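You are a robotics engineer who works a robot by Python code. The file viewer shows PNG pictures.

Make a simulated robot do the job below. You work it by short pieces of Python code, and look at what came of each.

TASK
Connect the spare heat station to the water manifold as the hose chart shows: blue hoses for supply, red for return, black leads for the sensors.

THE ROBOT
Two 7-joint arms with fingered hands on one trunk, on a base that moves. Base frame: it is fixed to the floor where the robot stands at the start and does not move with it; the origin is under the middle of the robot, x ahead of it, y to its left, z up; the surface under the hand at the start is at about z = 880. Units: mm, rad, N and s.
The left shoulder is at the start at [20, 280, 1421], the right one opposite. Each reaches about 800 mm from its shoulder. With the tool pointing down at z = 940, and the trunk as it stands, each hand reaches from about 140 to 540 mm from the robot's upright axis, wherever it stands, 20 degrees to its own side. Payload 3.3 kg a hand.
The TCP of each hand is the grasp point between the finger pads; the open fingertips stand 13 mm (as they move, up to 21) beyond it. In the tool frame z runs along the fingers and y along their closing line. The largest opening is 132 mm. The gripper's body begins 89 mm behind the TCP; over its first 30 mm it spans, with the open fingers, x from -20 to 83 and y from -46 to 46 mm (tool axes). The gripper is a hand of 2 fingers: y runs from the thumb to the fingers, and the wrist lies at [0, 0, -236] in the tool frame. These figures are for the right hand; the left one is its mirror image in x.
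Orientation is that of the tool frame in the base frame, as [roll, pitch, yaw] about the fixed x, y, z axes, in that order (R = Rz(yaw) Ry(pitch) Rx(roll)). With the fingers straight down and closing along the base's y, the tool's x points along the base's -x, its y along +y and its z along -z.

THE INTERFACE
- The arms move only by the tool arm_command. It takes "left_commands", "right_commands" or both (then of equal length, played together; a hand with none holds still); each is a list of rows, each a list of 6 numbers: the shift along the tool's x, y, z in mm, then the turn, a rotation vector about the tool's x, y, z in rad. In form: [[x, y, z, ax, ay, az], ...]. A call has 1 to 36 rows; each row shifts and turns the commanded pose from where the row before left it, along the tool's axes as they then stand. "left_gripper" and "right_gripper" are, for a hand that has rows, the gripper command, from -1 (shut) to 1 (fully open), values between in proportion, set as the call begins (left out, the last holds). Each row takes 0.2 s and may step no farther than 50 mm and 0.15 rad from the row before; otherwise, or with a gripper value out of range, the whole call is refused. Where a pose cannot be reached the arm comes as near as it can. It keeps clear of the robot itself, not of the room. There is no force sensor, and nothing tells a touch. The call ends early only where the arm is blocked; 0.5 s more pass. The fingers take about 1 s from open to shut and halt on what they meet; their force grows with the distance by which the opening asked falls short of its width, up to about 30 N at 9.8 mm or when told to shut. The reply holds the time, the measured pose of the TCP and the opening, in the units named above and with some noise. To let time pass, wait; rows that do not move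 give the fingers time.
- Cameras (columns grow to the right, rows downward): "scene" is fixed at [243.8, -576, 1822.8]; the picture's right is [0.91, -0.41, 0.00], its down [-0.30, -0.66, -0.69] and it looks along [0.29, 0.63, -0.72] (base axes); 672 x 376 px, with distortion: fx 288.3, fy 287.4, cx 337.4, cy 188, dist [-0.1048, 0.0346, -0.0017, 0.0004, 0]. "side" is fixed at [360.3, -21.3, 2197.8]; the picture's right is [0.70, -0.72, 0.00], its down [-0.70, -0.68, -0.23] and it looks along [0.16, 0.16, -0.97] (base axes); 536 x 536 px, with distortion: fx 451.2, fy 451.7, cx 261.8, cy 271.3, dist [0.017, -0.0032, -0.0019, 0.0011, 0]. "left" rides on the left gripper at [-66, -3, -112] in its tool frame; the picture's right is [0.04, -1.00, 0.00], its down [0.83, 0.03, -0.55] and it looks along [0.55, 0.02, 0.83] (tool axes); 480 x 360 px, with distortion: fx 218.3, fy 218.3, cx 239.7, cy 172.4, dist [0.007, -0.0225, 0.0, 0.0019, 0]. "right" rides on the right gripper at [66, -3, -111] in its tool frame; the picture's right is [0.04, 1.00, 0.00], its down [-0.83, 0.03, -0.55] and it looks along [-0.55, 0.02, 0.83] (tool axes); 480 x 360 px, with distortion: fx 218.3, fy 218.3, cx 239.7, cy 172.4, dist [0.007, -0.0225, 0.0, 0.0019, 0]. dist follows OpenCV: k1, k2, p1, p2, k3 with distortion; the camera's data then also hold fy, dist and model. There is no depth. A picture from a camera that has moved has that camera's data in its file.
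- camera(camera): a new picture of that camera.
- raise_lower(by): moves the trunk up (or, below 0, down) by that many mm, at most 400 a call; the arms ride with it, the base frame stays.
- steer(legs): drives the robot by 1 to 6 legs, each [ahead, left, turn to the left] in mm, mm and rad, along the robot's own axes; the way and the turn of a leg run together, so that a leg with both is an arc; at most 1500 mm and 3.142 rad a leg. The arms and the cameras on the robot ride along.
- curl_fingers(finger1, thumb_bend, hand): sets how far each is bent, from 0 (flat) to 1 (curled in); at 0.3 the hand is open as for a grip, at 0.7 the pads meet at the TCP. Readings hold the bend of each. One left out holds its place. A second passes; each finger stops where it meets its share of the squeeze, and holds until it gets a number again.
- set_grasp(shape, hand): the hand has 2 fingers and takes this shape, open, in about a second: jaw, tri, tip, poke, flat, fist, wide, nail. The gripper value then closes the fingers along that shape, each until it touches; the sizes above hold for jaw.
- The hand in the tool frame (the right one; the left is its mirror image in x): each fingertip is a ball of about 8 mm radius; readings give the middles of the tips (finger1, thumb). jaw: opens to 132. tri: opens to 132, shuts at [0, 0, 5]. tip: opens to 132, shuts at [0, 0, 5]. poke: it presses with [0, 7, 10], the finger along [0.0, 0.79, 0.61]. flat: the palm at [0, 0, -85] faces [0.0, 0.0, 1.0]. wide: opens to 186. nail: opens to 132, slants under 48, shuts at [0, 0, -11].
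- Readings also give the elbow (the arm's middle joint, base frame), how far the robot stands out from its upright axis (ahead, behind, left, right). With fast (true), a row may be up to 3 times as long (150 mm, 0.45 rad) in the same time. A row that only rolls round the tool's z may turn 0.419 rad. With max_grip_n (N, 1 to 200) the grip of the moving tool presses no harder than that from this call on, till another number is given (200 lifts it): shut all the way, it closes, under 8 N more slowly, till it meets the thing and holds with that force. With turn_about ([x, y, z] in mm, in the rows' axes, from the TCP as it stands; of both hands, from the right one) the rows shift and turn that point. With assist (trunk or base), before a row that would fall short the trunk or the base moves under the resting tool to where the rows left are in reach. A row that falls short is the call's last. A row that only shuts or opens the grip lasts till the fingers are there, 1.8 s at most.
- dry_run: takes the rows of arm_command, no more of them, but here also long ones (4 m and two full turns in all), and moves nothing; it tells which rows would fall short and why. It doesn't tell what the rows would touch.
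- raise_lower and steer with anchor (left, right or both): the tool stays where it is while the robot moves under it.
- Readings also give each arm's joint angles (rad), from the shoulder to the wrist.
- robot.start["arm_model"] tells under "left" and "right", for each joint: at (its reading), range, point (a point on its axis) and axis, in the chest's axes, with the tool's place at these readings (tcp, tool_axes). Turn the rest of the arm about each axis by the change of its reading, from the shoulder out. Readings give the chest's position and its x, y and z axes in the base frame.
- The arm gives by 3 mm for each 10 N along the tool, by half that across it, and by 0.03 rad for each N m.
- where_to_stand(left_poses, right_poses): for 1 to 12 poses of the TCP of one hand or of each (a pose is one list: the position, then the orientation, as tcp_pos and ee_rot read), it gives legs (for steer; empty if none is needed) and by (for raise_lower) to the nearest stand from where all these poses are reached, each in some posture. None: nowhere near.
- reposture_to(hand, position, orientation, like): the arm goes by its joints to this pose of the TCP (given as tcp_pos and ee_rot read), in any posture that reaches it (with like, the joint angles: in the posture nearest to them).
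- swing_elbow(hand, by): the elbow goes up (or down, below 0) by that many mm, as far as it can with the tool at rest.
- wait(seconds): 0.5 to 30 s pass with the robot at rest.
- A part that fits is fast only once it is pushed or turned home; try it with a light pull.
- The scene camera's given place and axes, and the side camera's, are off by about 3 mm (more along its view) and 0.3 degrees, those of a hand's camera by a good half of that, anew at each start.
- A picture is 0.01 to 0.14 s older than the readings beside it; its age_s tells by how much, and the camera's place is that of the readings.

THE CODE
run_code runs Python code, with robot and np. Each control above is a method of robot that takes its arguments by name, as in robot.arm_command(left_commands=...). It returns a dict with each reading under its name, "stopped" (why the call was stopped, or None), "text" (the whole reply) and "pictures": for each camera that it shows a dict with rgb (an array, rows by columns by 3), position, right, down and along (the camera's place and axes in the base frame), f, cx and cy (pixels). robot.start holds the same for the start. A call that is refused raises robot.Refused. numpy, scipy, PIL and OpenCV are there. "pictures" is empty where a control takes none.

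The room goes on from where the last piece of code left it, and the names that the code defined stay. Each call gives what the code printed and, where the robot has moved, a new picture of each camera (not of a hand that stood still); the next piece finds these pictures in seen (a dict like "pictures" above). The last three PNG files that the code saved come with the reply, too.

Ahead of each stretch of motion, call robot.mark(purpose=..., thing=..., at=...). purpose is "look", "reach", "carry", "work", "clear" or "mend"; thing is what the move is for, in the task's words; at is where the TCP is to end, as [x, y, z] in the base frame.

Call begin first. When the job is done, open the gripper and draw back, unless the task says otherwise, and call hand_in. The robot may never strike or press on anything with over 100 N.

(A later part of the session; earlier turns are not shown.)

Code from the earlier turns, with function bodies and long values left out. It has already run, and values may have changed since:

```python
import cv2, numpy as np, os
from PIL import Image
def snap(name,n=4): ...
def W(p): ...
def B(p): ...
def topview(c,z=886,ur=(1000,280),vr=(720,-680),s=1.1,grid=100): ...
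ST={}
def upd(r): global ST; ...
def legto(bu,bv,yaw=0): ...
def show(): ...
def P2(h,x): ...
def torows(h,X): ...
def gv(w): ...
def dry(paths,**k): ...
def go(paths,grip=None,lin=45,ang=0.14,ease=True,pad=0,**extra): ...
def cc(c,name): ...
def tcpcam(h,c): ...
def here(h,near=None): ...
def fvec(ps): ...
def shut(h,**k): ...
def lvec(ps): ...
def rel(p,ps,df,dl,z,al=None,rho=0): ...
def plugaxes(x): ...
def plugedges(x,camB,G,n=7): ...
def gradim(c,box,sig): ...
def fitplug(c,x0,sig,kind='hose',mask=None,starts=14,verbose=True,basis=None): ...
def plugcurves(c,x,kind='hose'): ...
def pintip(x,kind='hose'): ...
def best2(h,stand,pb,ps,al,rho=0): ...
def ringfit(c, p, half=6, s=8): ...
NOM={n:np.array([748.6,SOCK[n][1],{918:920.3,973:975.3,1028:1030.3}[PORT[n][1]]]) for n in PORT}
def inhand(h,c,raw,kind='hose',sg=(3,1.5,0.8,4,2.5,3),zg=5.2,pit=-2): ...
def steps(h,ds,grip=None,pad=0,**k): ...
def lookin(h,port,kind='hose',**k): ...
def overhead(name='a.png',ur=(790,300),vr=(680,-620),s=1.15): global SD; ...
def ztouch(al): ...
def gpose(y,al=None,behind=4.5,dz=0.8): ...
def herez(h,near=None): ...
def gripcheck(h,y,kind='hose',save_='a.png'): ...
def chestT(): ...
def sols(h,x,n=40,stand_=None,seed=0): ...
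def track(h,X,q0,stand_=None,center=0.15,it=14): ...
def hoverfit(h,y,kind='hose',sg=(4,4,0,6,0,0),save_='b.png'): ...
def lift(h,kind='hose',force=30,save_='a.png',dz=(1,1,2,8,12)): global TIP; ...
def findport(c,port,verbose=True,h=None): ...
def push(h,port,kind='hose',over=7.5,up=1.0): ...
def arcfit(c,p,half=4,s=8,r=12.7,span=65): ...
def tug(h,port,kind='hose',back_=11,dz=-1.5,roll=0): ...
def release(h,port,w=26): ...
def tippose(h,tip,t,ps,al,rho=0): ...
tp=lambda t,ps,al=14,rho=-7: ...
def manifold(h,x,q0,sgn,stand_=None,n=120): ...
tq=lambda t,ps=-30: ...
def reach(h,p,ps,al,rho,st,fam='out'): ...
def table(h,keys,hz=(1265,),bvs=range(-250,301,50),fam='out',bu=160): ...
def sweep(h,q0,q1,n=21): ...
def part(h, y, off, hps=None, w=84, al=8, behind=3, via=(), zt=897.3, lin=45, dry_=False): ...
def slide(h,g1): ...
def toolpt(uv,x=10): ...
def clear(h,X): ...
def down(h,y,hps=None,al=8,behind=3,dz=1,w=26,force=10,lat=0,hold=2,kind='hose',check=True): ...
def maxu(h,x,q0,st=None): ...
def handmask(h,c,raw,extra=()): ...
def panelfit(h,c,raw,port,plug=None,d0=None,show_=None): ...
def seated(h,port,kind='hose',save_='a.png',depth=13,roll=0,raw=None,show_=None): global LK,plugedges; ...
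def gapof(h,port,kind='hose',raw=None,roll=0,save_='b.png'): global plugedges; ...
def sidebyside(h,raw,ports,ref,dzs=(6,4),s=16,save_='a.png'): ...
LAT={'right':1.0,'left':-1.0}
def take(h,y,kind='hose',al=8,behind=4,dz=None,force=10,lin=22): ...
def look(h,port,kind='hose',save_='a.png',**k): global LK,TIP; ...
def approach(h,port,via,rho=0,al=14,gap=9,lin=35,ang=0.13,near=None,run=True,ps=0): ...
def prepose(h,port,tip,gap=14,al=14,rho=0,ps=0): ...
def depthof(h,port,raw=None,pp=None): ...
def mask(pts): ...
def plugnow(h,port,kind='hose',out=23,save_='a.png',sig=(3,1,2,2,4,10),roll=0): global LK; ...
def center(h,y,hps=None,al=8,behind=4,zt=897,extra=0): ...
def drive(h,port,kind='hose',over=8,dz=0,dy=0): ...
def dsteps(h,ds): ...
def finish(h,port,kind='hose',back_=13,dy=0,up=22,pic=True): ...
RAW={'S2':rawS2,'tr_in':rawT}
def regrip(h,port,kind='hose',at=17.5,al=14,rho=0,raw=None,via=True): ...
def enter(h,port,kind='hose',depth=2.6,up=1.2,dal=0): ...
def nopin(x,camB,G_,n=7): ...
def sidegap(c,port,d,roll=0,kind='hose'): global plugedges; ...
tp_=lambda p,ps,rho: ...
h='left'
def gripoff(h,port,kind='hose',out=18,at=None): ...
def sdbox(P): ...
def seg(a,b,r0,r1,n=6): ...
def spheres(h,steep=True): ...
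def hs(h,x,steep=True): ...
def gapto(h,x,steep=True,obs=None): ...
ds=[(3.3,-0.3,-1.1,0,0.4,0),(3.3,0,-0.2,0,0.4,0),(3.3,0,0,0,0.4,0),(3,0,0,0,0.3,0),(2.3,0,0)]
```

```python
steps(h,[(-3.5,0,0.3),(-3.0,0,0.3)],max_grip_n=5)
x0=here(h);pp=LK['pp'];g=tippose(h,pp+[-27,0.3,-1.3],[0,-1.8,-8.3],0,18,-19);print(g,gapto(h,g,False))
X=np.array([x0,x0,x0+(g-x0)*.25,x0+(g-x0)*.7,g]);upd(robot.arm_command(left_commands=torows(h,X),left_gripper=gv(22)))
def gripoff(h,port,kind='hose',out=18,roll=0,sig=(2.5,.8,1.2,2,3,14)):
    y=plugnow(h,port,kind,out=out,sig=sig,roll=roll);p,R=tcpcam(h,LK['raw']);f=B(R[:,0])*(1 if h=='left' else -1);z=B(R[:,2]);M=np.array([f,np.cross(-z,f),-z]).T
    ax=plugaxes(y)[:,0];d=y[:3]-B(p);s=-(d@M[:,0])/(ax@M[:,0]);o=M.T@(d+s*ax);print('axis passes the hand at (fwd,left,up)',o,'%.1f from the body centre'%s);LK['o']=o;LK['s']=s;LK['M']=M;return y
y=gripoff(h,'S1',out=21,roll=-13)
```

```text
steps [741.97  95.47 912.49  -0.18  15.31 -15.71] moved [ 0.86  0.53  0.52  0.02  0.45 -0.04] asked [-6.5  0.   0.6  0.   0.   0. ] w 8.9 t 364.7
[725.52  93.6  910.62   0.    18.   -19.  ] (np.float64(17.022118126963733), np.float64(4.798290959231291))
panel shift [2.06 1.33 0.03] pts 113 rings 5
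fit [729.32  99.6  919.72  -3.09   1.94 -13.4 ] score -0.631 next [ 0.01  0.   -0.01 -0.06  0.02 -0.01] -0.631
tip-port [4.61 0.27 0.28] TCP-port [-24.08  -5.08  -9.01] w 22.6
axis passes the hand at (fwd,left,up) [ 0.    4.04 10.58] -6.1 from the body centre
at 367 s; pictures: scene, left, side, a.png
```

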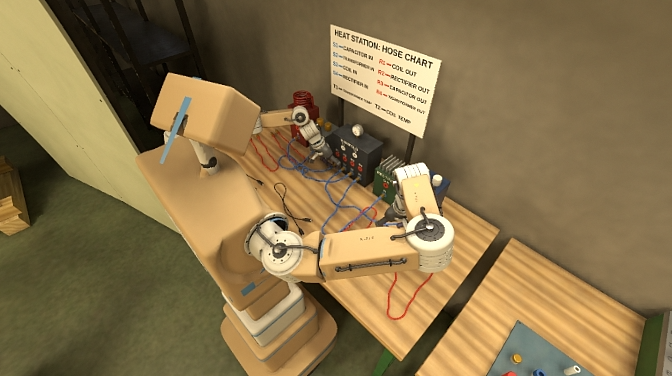

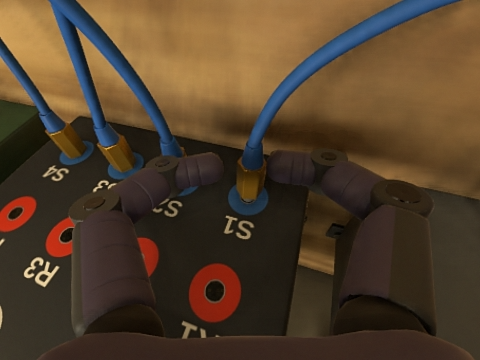

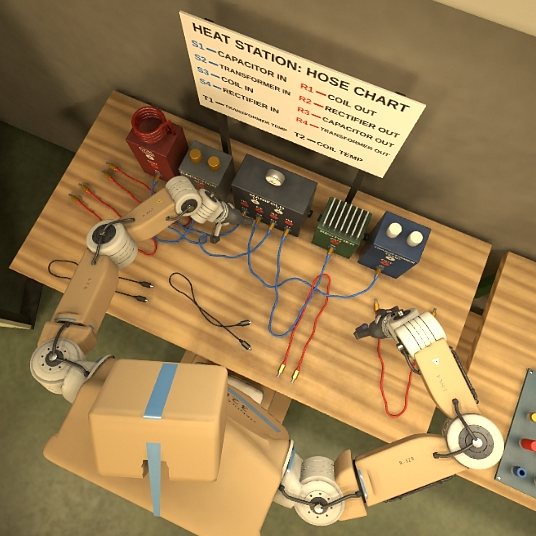

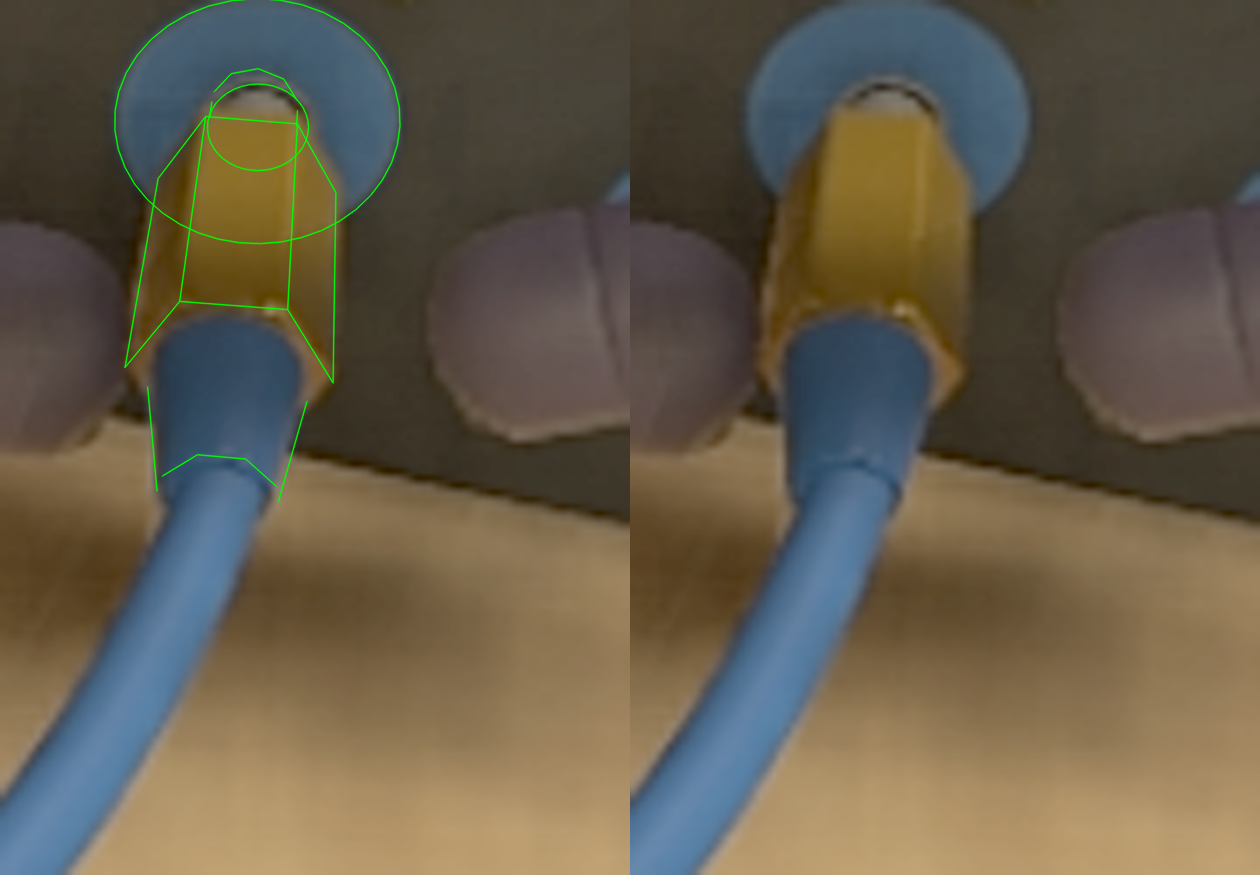

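```python
steps(h,[(0,0.5,1.5)]);x1=here(h);shut(h,max_grip_n=30);print('moved on closing',here(h)-x1)
y=gripoff(h,'S1',out=21,roll=-15,sig=(2.5,.8,1.2,2,3,20))
```

```text
steps [726.13  92.41 911.92  -0.34  18.32 -18.79] moved [-0.45 -0.44  0.6  -0.07 -0.06  0.01] asked [0.  0.5 1.5 0.  0.  0. ] w 22.7 t 367.8
shut w 4.8 [[-0.1, 9.1, -10.1], [0.2, -16.0, -12.1]] t 369.5
moved on closing [-0.29  0.58  0.31 -0.04 -0.04  0.05]
panel shift [ 1.83  0.88 -1.29] pts 113 rings 4
fit [729.41  98.46 917.68  -1.12   2.99 -13.96] score -0.676 next [ 0.18 -0.04 -0.11  0.01  0.11 -0.  ] -0.676
tip-port [4.94 0.48 0.03] TCP-port [-24.59  -4.49  -6.79] w 4.8
axis passes the hand at (fwd,left,up) [-0.    3.62  7.02] -5.7 from the body centre
at 369 s; pictures: scene, left, side, a.png
```

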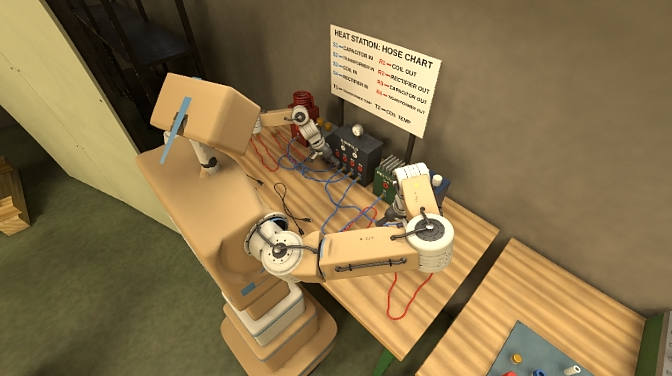

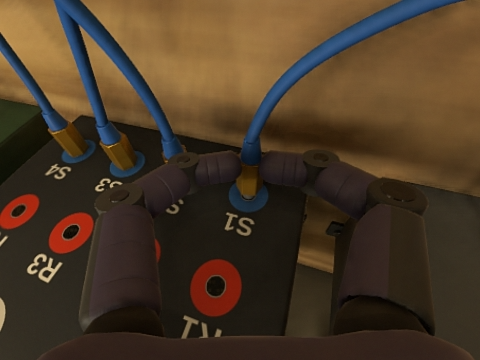

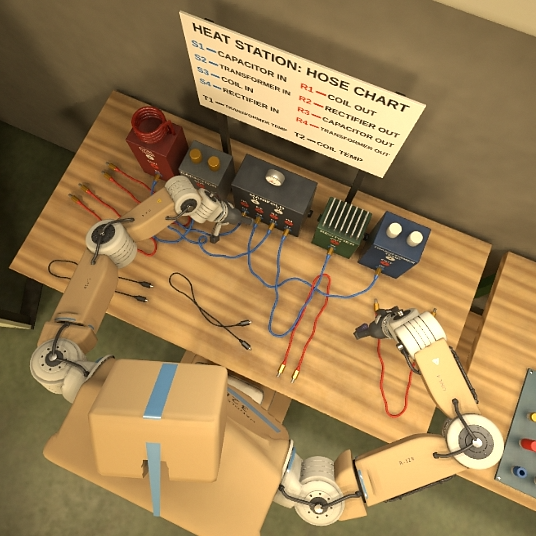

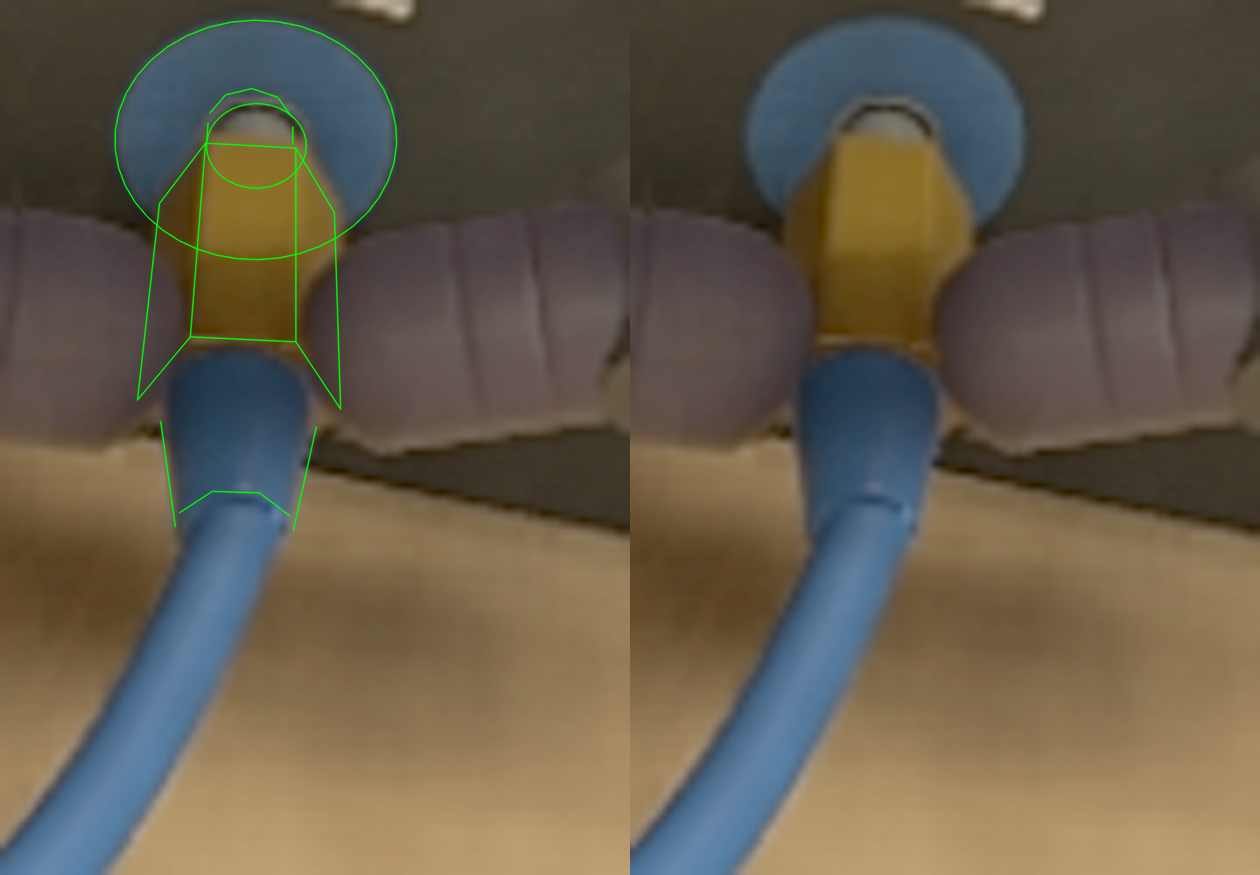

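```python
robot.mark(purpose='work',thing='push the plug into S1',at=W(here(h)[:3]+[9,0,2]).tolist())
steps(h,[(0.8,0,1.6),(2,0,0.5),(2,0,0)],max_grip_n=30);y=gripoff(h,'S1',out=19,roll=-14,sig=(2.5,.8,1.2,2,3,10));print(ST['chest position'])
```

```text
steps [726.28  92.49 911.79  -0.01  18.14 -18.92] moved [ 0.44 -0.5  -0.44  0.37 -0.14 -0.18] asked [4.8 0.  2.1 0.  0.  0. ] w 4.5 t 370.7
panel shift [ 1.92  0.72 -2.04] pts 114 rings 4
fit [730.12  97.91 916.81  -0.55   2.47 -15.2 ] score -0.676 next [ 0.05 -0.01 -0.04  0.    0.03 -0.11] -0.676
tip-port [ 5.58  0.34 -0.33] TCP-port [-24.24  -4.83  -6.47] w 4.5
axis passes the hand at (fwd,left,up) [0.   3.64 6.61] -5.9 from the body centre
[168.5, 13.1, 1270.6]
at 371 s; pictures: scene, side, a.png
```

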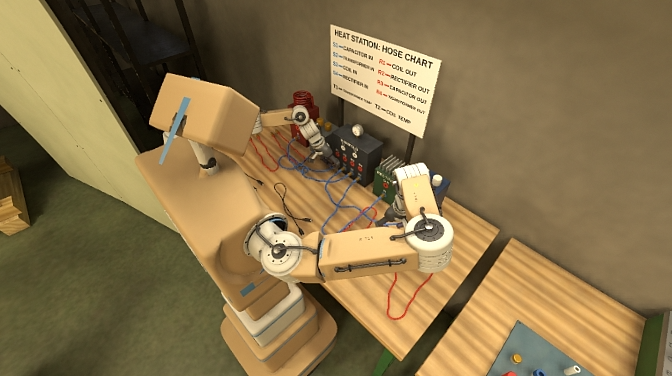

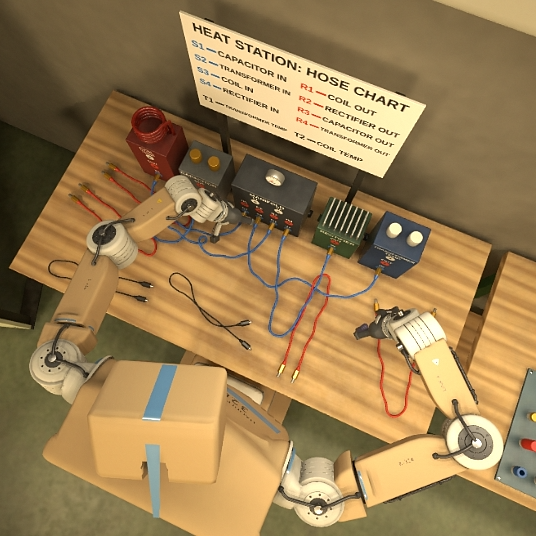

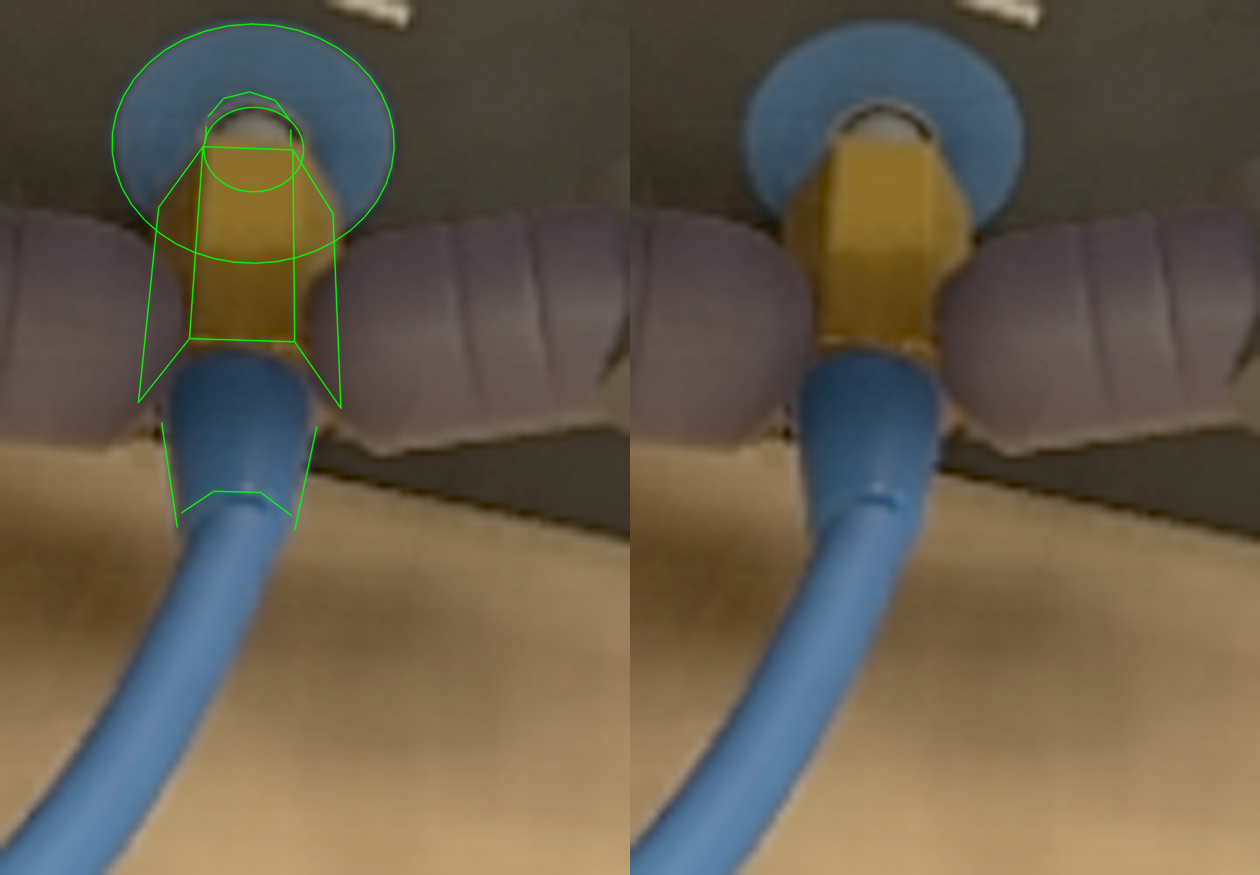

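```python
steps(h,[(0.5,0.3,1.2),(1.0,0.2,0.8)],max_grip_n=30);y=gripoff(h,'S1',out=19,roll=-14,sig=(2.5,.8,1.2,2,3,10));print(ST['chest position'])
```

```text
steps [727.97  93.23 913.42   0.06  17.83 -18.95] moved [ 1.69  0.74  1.63  0.08 -0.31 -0.03] asked [1.5 0.5 2.  0.  0.  0. ] w 4.6 t 371.4
panel shift [ 2.84  1.25 -1.22] pts 123 rings 4
fit [732.36  98.18 917.93  -1.71   2.4  -17.41] score -0.658 next [-0.7   0.16  0.53 -0.24 -0.31  2.53] -0.655
tip-port [ 6.88 -0.45 -0.06] TCP-port [-23.47  -4.63  -5.66] w 4.6
axis passes the hand at (fwd,left,up) [-0.    3.48  5.98] -6.2 from the body centre
[168.4, 13.0, 1270.5]
at 371 s; pictures: scene, side, a.png
```

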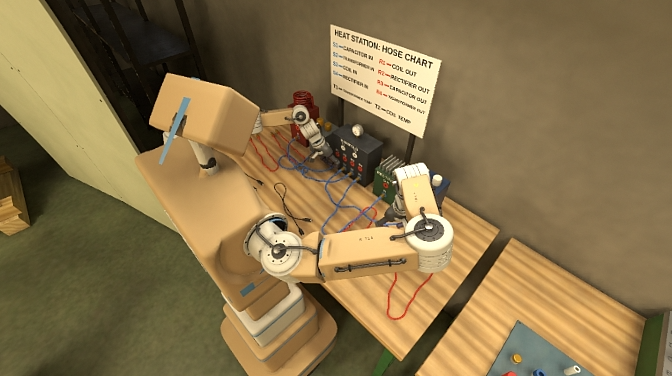

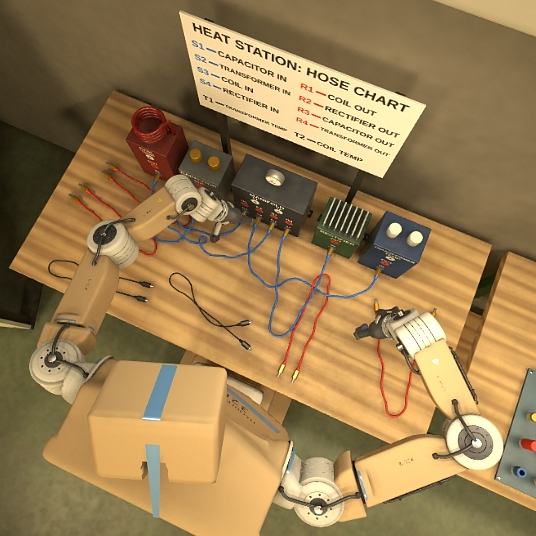

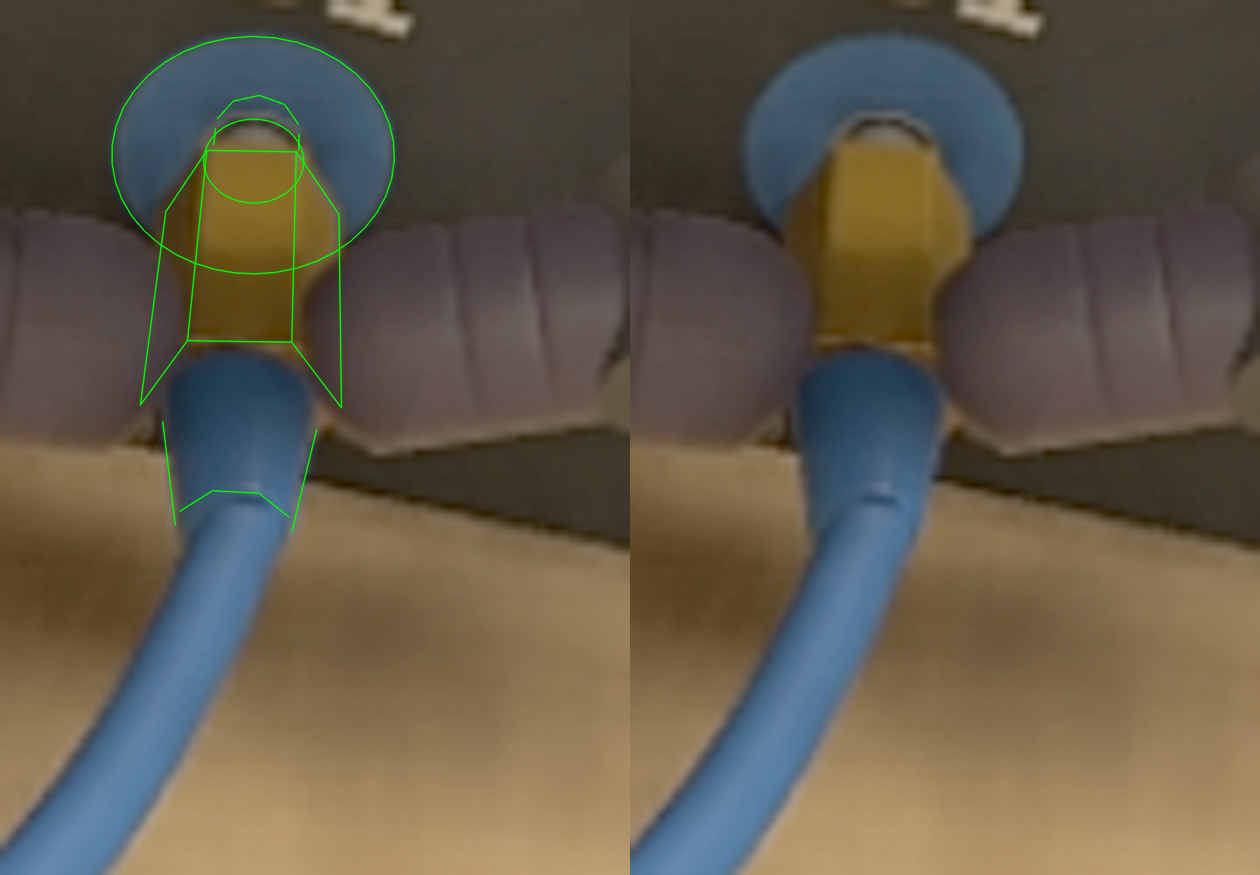

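```python
steps(h,[(2.2,0,0.4),(2.4,0,0.3),(2.4,0,0),(2.4,0,0)],max_grip_n=30);y=gripoff(h,'S1',out=13.5,roll=-14,sig=(2.5,.6,.6,1.5,1.5,10));depthof(h,'S1',pp=LK['pp']);print(ST['chest position'])
```

```text
steps [734.25  93.14 913.11   0.01  17.46 -18.91] moved [ 6.29 -0.08 -0.31 -0.06 -0.37  0.05] asked [9.4 0.  0.7 0.  0.  0. ] w 4.6 t 372.5
panel shift [ 2.46  1.22 -2.68] pts 127 rings 4
fit [738.98  98.07 917.06  -0.11   5.06 -15.39] score -0.609 next [ 0.81 -0.03 -0.1  -0.46 -1.21 -0.82] -0.608
tip-port [13.82  0.19  1.73] TCP-port [-16.8   -4.68  -4.52] w 4.6
axis passes the hand at (fwd,left,up) [0.   3.57 5.04] -6.3 from the body centre
S1 cone starts 25.9 mm from the panel [25.7 25.9 26.2]
[166.8, 10.7, 1270.6]
at 373 s; pictures: scene, left, side, a.png
```

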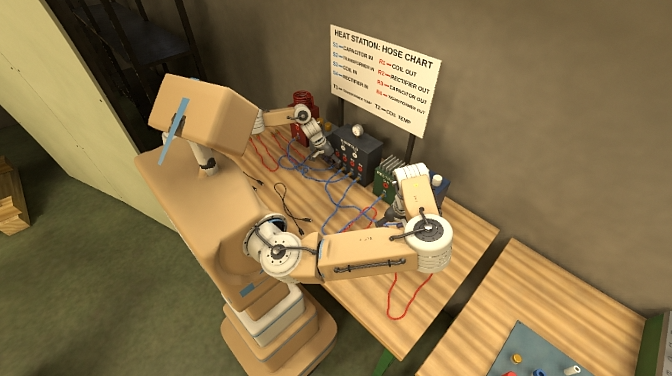

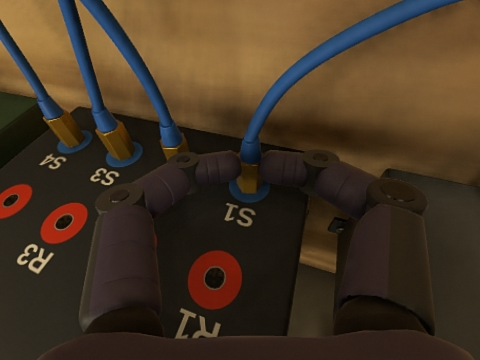

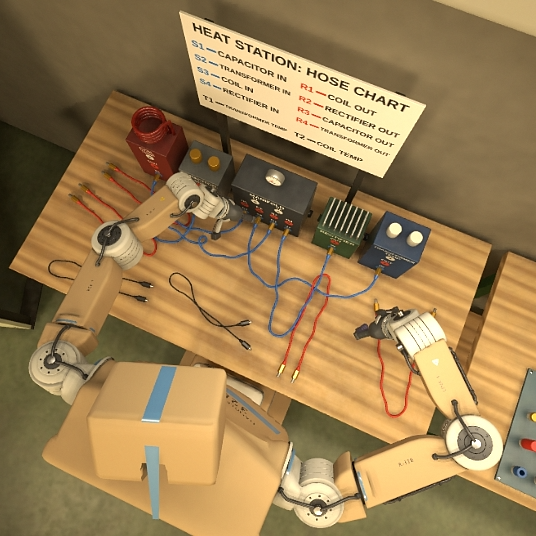

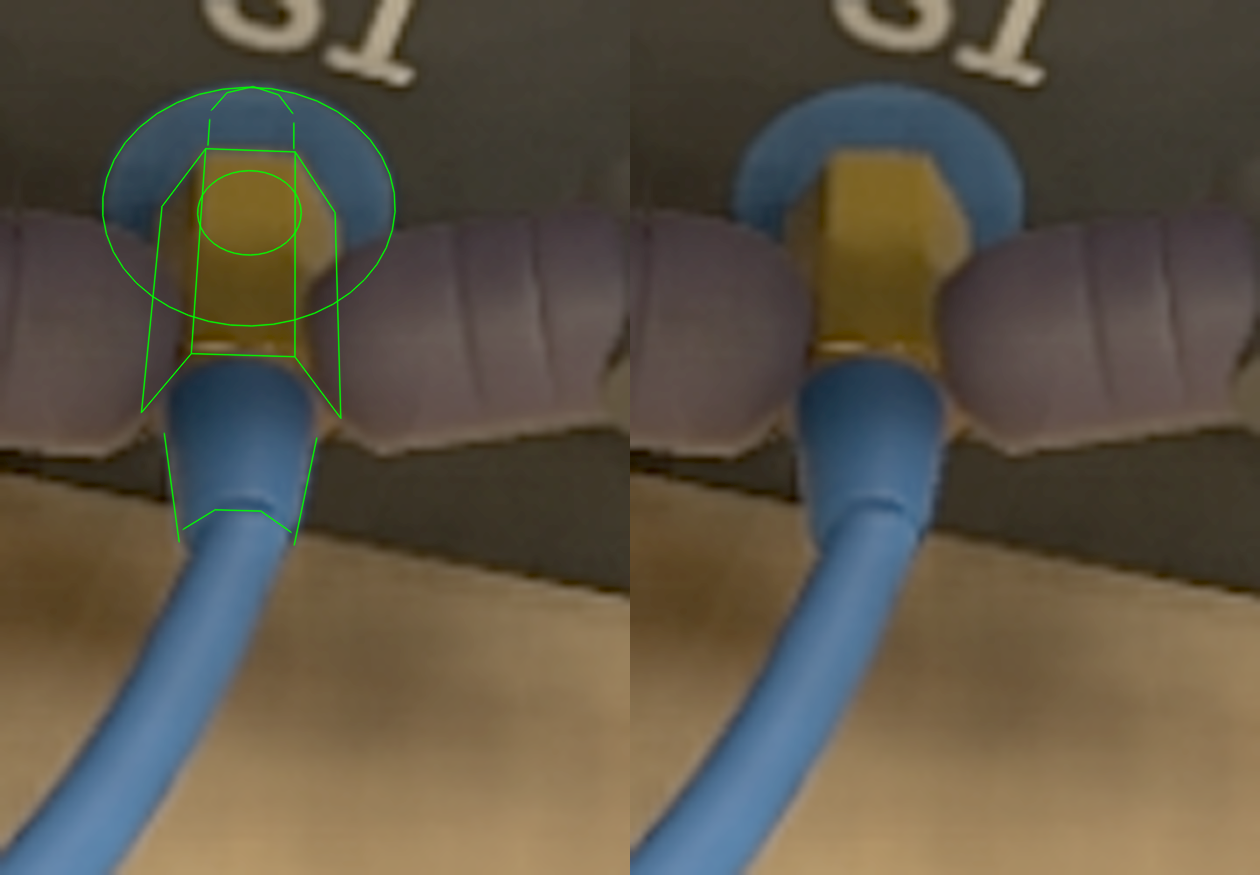

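```python
steps(h,[(1.3,0,0)],max_grip_n=30);print(ST['chest position'])
finish(h,'S1',back_=13,dy=5,up=20)
c=cc(RAW['S1'],h);d=panelfit(h,c,RAW['S1'],'S1',(NOM['S1']-[5,0,1],NOM['S1']-[45,0,1],8))-NOM['S1']
sidebyside(h,RAW['S1'],['S1','S2','S3'],'S1',dzs=(4,))
cv=sidegap(c,'S1',d,roll=-15)+sidegap(c,'S3',d)
overhead('b.png')
```

```text
steps [734.47  93.1  913.01   0.06  17.4  -18.91] moved [ 0.22 -0.05 -0.09  0.05 -0.06 -0.  ] asked [1.3 0.  0.  0.  0.  0. ] w 4.5 t 372.9
[166.4, 10.7, 1270.6]
steps [732.92  92.74 914.82   0.11  18.3  -19.05] moved [-1.56 -0.36  1.81  0.05  0.89 -0.14] asked [-13.   0.  -1.   0.   0.   0.] w 4.8 t 373.9
steps [705.25  99.62 935.19   0.07  18.34 -19.06] moved [-27.66   6.88  20.37  -0.04   0.04  -0.01] asked [-24.   5.  20.   0.   0.   0.] w 26.7 t 376.0
panel shift [ 2.84  2.05 -1.8 ] pts 120 rings 4
S1 cone starts 25.6 mm from the panel [25.2 25.7 25.9]
panel shift [ 2.84  2.05 -1.8 ] pts 120 rings 4
panel shift [ 2.84  2.05 -1.8 ] pts 120 rings 4
panel shift [ 2.84  2.05 -1.8 ] pts 120 rings 4
S1 gap 1.1 [ -1.86   1.39 -11.38]
S3 gap 2.5 [-1.55  1.04  8.01]
at 376 s; pictures: scene, left, side, a.png, b.png
```

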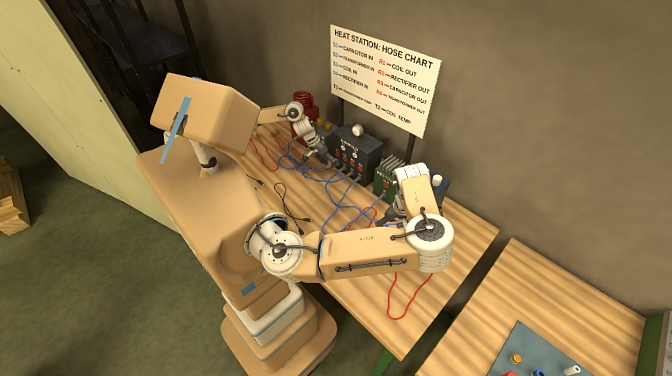

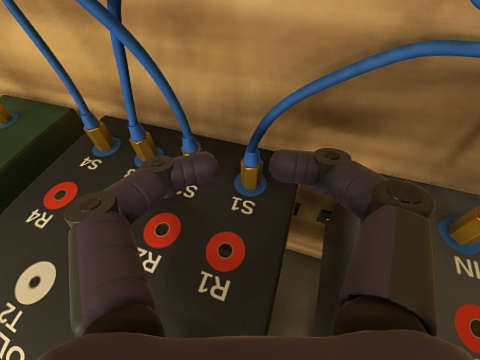

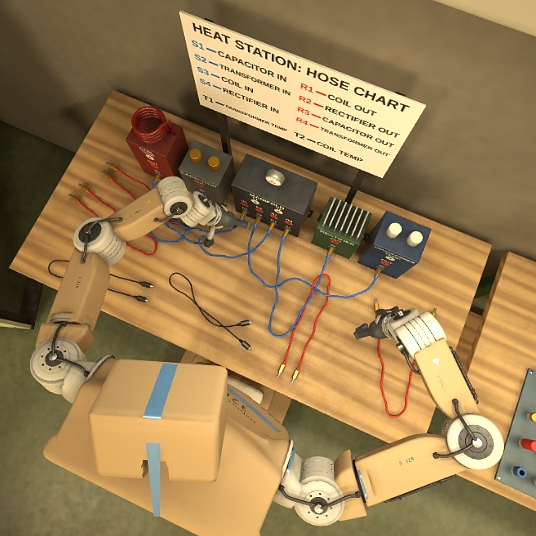

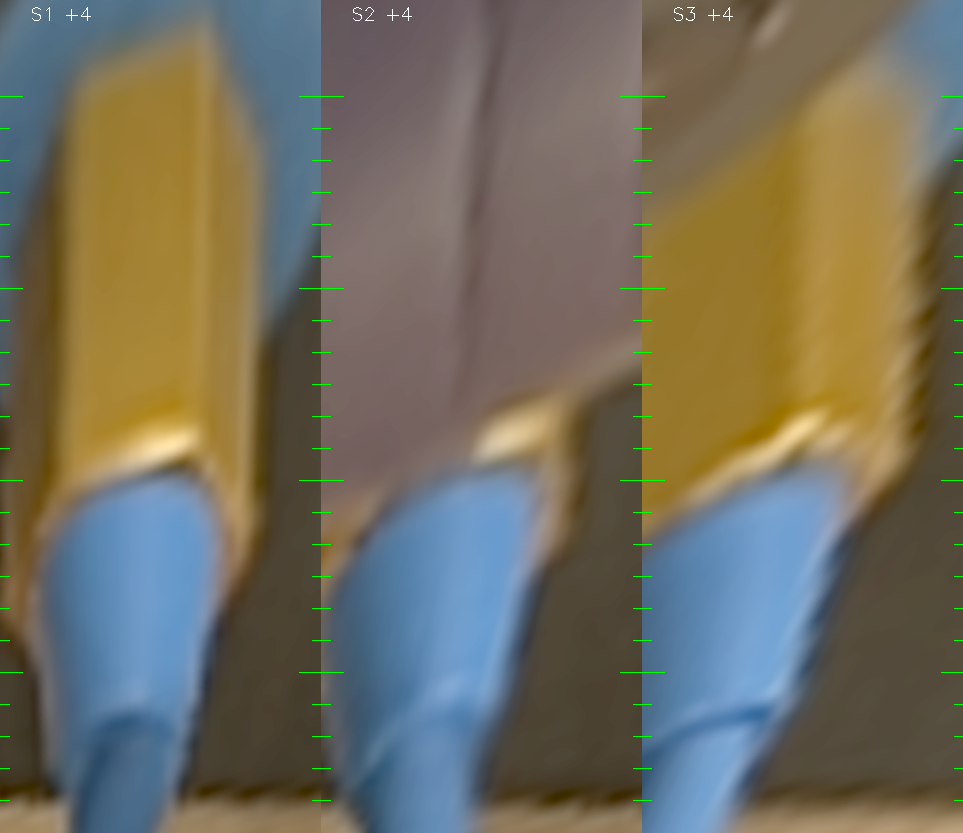

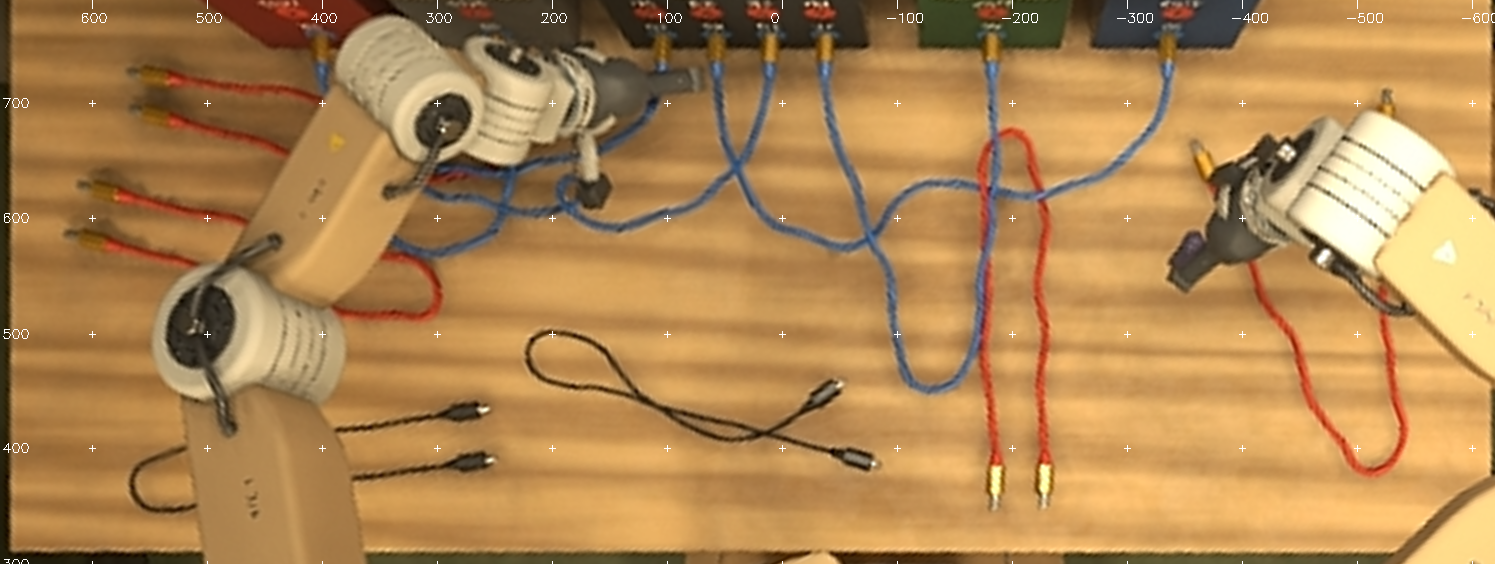

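```python
def tab2(h,keys,hz,bvs,fam='out',bu=160):
    for z in hz:
        print(h,fam,'chest',z,''.join('%11d'%b for b in bvs))
        for n,(p,ps,al,rho) in keys.items():
            s=''
            for b in bvs:
                q,e,mg=reach(h,p,ps,al,rho,(bu,b,z,0),fam);s+='          -' if e>2 else '  %.2f/%.2f'%(mg,q[3])
            print('%-19s'%n+s)
K={}
for al in(6,10,14):
    K['cap_out %d'%al]=(NOM['cap_out']+[-6,0,-7],0,al,0)
for al in(6,10,14):
    K['R3 %d'%al]=(NOM['R3']+[-6,0,-7],0,al,0)
for fam in('out','down'): tab2('left',K,(1272,1330),(-290,-230,-170,-110,-50,10,70),fam)
K={'RBfar':(np.array([627,590,880]),78,8,0),'RBnear':(np.array([583,600,880]),78,8,0),'RAfar':(np.array([715,535,880]),87,8,0),'RAnear':(np.array([685,545,880]),80,8,0)}
tab2('left',K,(1272,1330),(-50,10,70,130,190,250))
```

```text
left out chest 1272        -290       -230       -170       -110        -50         10         70
cap_out 6                    -          -          -          -          -          -          -
cap_out 10                   -          -          -  0.21/0.47  0.31/0.50  0.23/0.50  0.01/0.49
cap_out 14                   -  0.03/0.39  0.35/0.47  0.25/0.62  0.24/0.69  0.24/0.64  0.30/0.52
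R3 6                         -          -          -          -          -          -          -
R3 10                0.30/0.50  0.25/0.50  0.04/0.49          -          -          -          -
R3 14                0.25/0.69  0.24/0.66  0.28/0.53  0.09/0.48          -          -          -
left out chest 1330        -290       -230       -170       -110        -50         10         70
cap_out 6                    -          -          -          -          -          -          -
cap_out 10                   -          -          -  0.11/0.41  0.20/0.43  0.11/0.43          -
cap_out 14                   -          -  0.36/0.40  0.36/0.48  0.32/0.54  0.32/0.48  0.27/0.44
R3 6                         -          -          -          -          -          -          -
R3 10                0.20/0.43  0.13/0.43          -          -          -          -          -
R3 14                0.32/0.54  0.32/0.49  0.30/0.44          -          -          -          -
left down chest 1272        -290       -230       -170       -110        -50         10         70
cap_out 6                    -          -  0.35/0.39  0.37/0.40  0.38/0.42  0.37/0.41  0.28/0.38
cap_out 10                   -  0.35/0.39  0.42/0.45  0.44/0.56  0.38/0.63  0.40/0.61  0.31/0.50
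cap_out 14                   -  0.42/0.46  0.48/0.63  0.36/0.81  0.31/0.89  0.32/0.86  0.31/0.73
R3 6                 0.38/0.42  0.38/0.41  0.30/0.39  0.12/0.25          -          -          -
R3 10                0.39/0.63  0.40/0.62  0.33/0.51  0.20/0.42          -          -          -
R3 14                0.31/0.88  0.32/0.87  0.32/0.75  0.24/0.56  0.09/0.41          -          -
left down chest 1330        -290       -230       -170       -110        -50         10         70
cap_out 6                    -          -  0.17/0.20  0.38/0.41  0.39/0.43  0.38/0.42  0.24/0.35
cap_out 10                   -          -  0.41/0.44  0.49/0.52  0.53/0.57  0.43/0.56  0.32/0.48
cap_out 14                   -  0.40/0.43  0.54/0.58  0.58/0.71  0.53/0.77  0.44/0.75  0.35/0.65
R3 6                 0.39/0.43  0.39/0.42  0.27/0.37          -          -          -          -
R3 10                0.54/0.57  0.44/0.56  0.33/0.49  0.17/0.38          -          -          -
R3 14                0.54/0.77  0.45/0.76  0.36/0.67  0.24/0.51          -          -          -
left out chest 1272         -50         10         70        130        190        250
RBfar                        -  0.05/0.37  0.22/0.62  0.20/0.92  0.19/1.08  0.18/1.15
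RBnear                       -  0.24/0.68  0.22/1.05  0.20/1.27  0.19/1.40  0.18/1.46
RAfar                        -          -          -          -          -          -
RAnear                       -          -          -  0.07/0.41  0.27/0.43  0.27/0.44
left out chest 1330         -50         10         70        130        190        250
RBfar                        -          -  0.35/0.38  0.28/0.68  0.25/0.87  0.22/0.93
RBnear                       -  0.38/0.41  0.32/0.86  0.28/1.10  0.25/1.23  0.22/1.29
RAfar                        -          -          -          -          -          -
RAnear                       -          -          -          -          -          -
at 376 s; pictures: none, as the robot has not moved
```

```python
THING='red hose R3 - CAPACITOR OUT'
x0=here(h);hov=np.r_[640,470,962,80,9,-8]
path=[x0,np.r_[672,135,968,6,16,-15],np.r_[640,300,985,42,12,-10],hov]
r=dry({h:path},lin=48)
if 'every row' in r['text']:
    robot.mark(purpose='reach',thing=THING,at=W([627,590,880]).tolist())
    go({h:path},grip={h:gv(84)},lin=48)
    upd(robot.steer(legs=[legto(159.5,70)]));show()
    overhead('b.png')
    raw=snap(h,4);c=cc(raw,h)
    yF=fitplug(c,[627,593,886.8,78,0,0],(6,6,0,8,0,0));yN=fitplug(c,[583,603,886.8,78,0,0],(6,6,0,8,0,0))
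    Image.fromarray(topview(c,886,(770,520),(700,440),3,50)).save('a.png')
```

```text
12 rows: every row is in reach
left fingertips at the last pose, as now bent (base frame): [[461.0, 662.0, 974.0], [419.0, 654.0, 969.0]]
left 12 rows -> [639.56 465.88 961.2   79.61   8.97  -7.9 ] err [-0.44 -4.12 -0.8  -0.39 -0.03  0.1 ] w 81.6 q [ 1.74  0.87 -1.91  1.12 -1.28  0.02  1.66]
t 381.1 stand [156.69  73.74  -0.56] chest [129.3, 127.6, 1267.3]
left [642.38 583.58 960.7   79.57   8.85  -7.9 ] w 81.6 q [ 1.74  0.87 -1.91  1.11 -1.29  0.02  1.66] tips [[0.2, 49.7, 4.7], [-0.2, -51.4, 5.5]]
right [ 572.06 -226.91 1016.3    54.92   11.97    0.2 ] w 26.2 q [ 1.94  0.86 -1.89  1.83 -1.25  0.21  0.02] tips [[-0.6, 21.2, -9.9], [0.5, -21.3, -11.7]]
fit [624.74 588.83 886.8   75.6    0.     0.  ] score -0.652 next [-0.    0.    0.   -0.08  0.    0.  ] -0.652
fit [582.3  599.55 886.8   75.48   0.     0.  ] score -0.670 next [-0.01 -0.01  0.   -0.02  0.    0.  ] -0.670
at 381 s; pictures: scene, right, left, side, b.png, a.png
```

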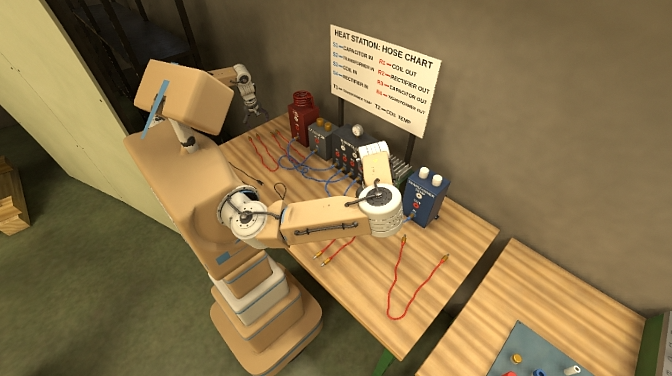

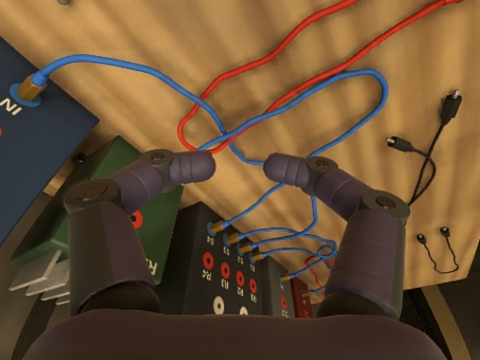

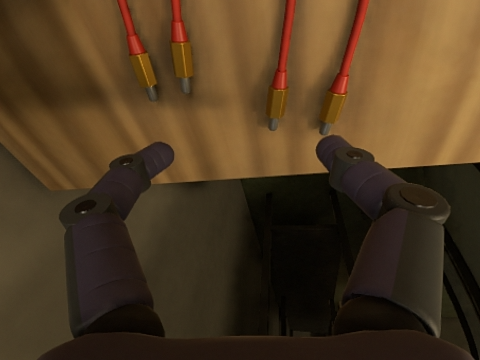

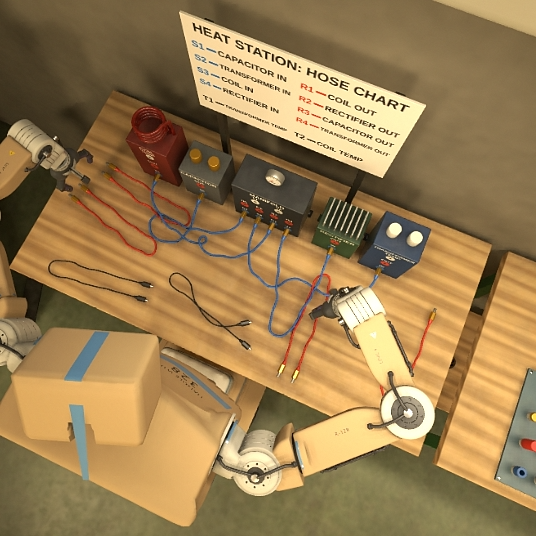

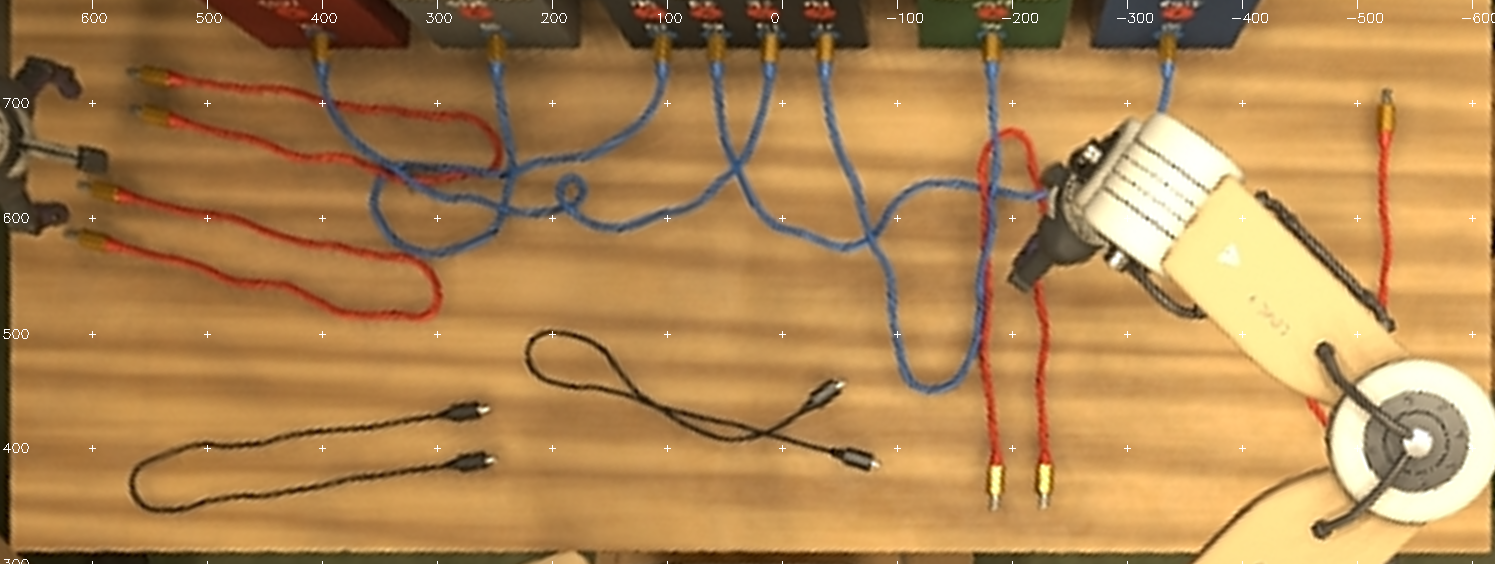

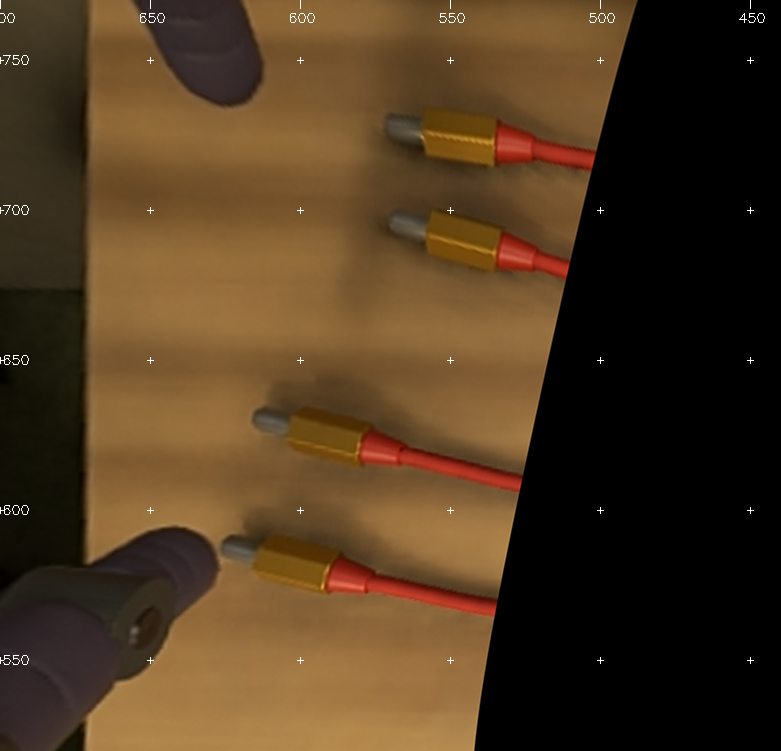

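```python
def part2(h,y,side,d,hps=None,al=8,behind=5,roll=0,via=(),zb=893,lin=30,zt=897,run=True,hover=22):
    # side=+1: neighbour on the left. The finger on that side comes down d from the plug's axis, then the hand slides to the middle.
    hps=y[3] if hps is None else hps;a=np.radians(al);sgn=-side if h=='left' else -side
    t=[0,(-50.5 if h=='left' else 50.5)*side,5.3]
    tip=np.r_[y[:2],0]+side*d*lvec(hps)-behind*fvec(hps);tip[2]=zb
    k0=tippose(h,tip,t,hps,al,-side*roll);k1=rel(y[:2],hps,-5*np.sin(a)-behind,LAT[h],zt,al)
    x0=herez(h,(via[0] if len(via) else k0)[3]);path=[x0]+list(via)+[k0+[0,0,hover,0,0,0],k0]
    r=dry({h:path+[k1]},lin=lin)
    if run and 'every row' in r['text']:
        robot.mark(purpose='reach',thing=THING,at=W(k1[:3]).tolist())
        go({h:path},grip={h:gv(84)},lin=lin);go({h:[herez(h,hps),k1]},lin=14);return True
    return False
if part2(h,yF,+1,21.5,roll=9):
    yF=hoverfit(h,yF,save_='a.png')
```

```text
4 rows: every row is in reach
left fingertips at the last pose, as now bent (base frame): [[436.0, 767.0, 893.0], [335.0, 757.0, 893.0]]
left 2 rows -> [651.99 575.81 906.7   75.55   7.83  -9.  ] err [ 1.99 -0.61  0.62 -0.05 -0.17 -0.  ] w 81.7 q [ 1.55  0.84 -1.89  1.02 -1.11  0.02  1.57]
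left 4 rows -> [622.28 582.21 898.1   75.7    8.42   0.03] err [-2.01 -0.86  1.1   0.1   0.42  0.03] w 81.6 q [ 1.55  0.74 -1.94  0.9  -1.23  0.07  1.53]
fit [623.87 588.64 886.8   75.79   0.     0.  ] score -0.643 next [ 0. -0.  0.  0.  0.  0.] -0.643
at 384 s; pictures: scene, left, side, a.png
```

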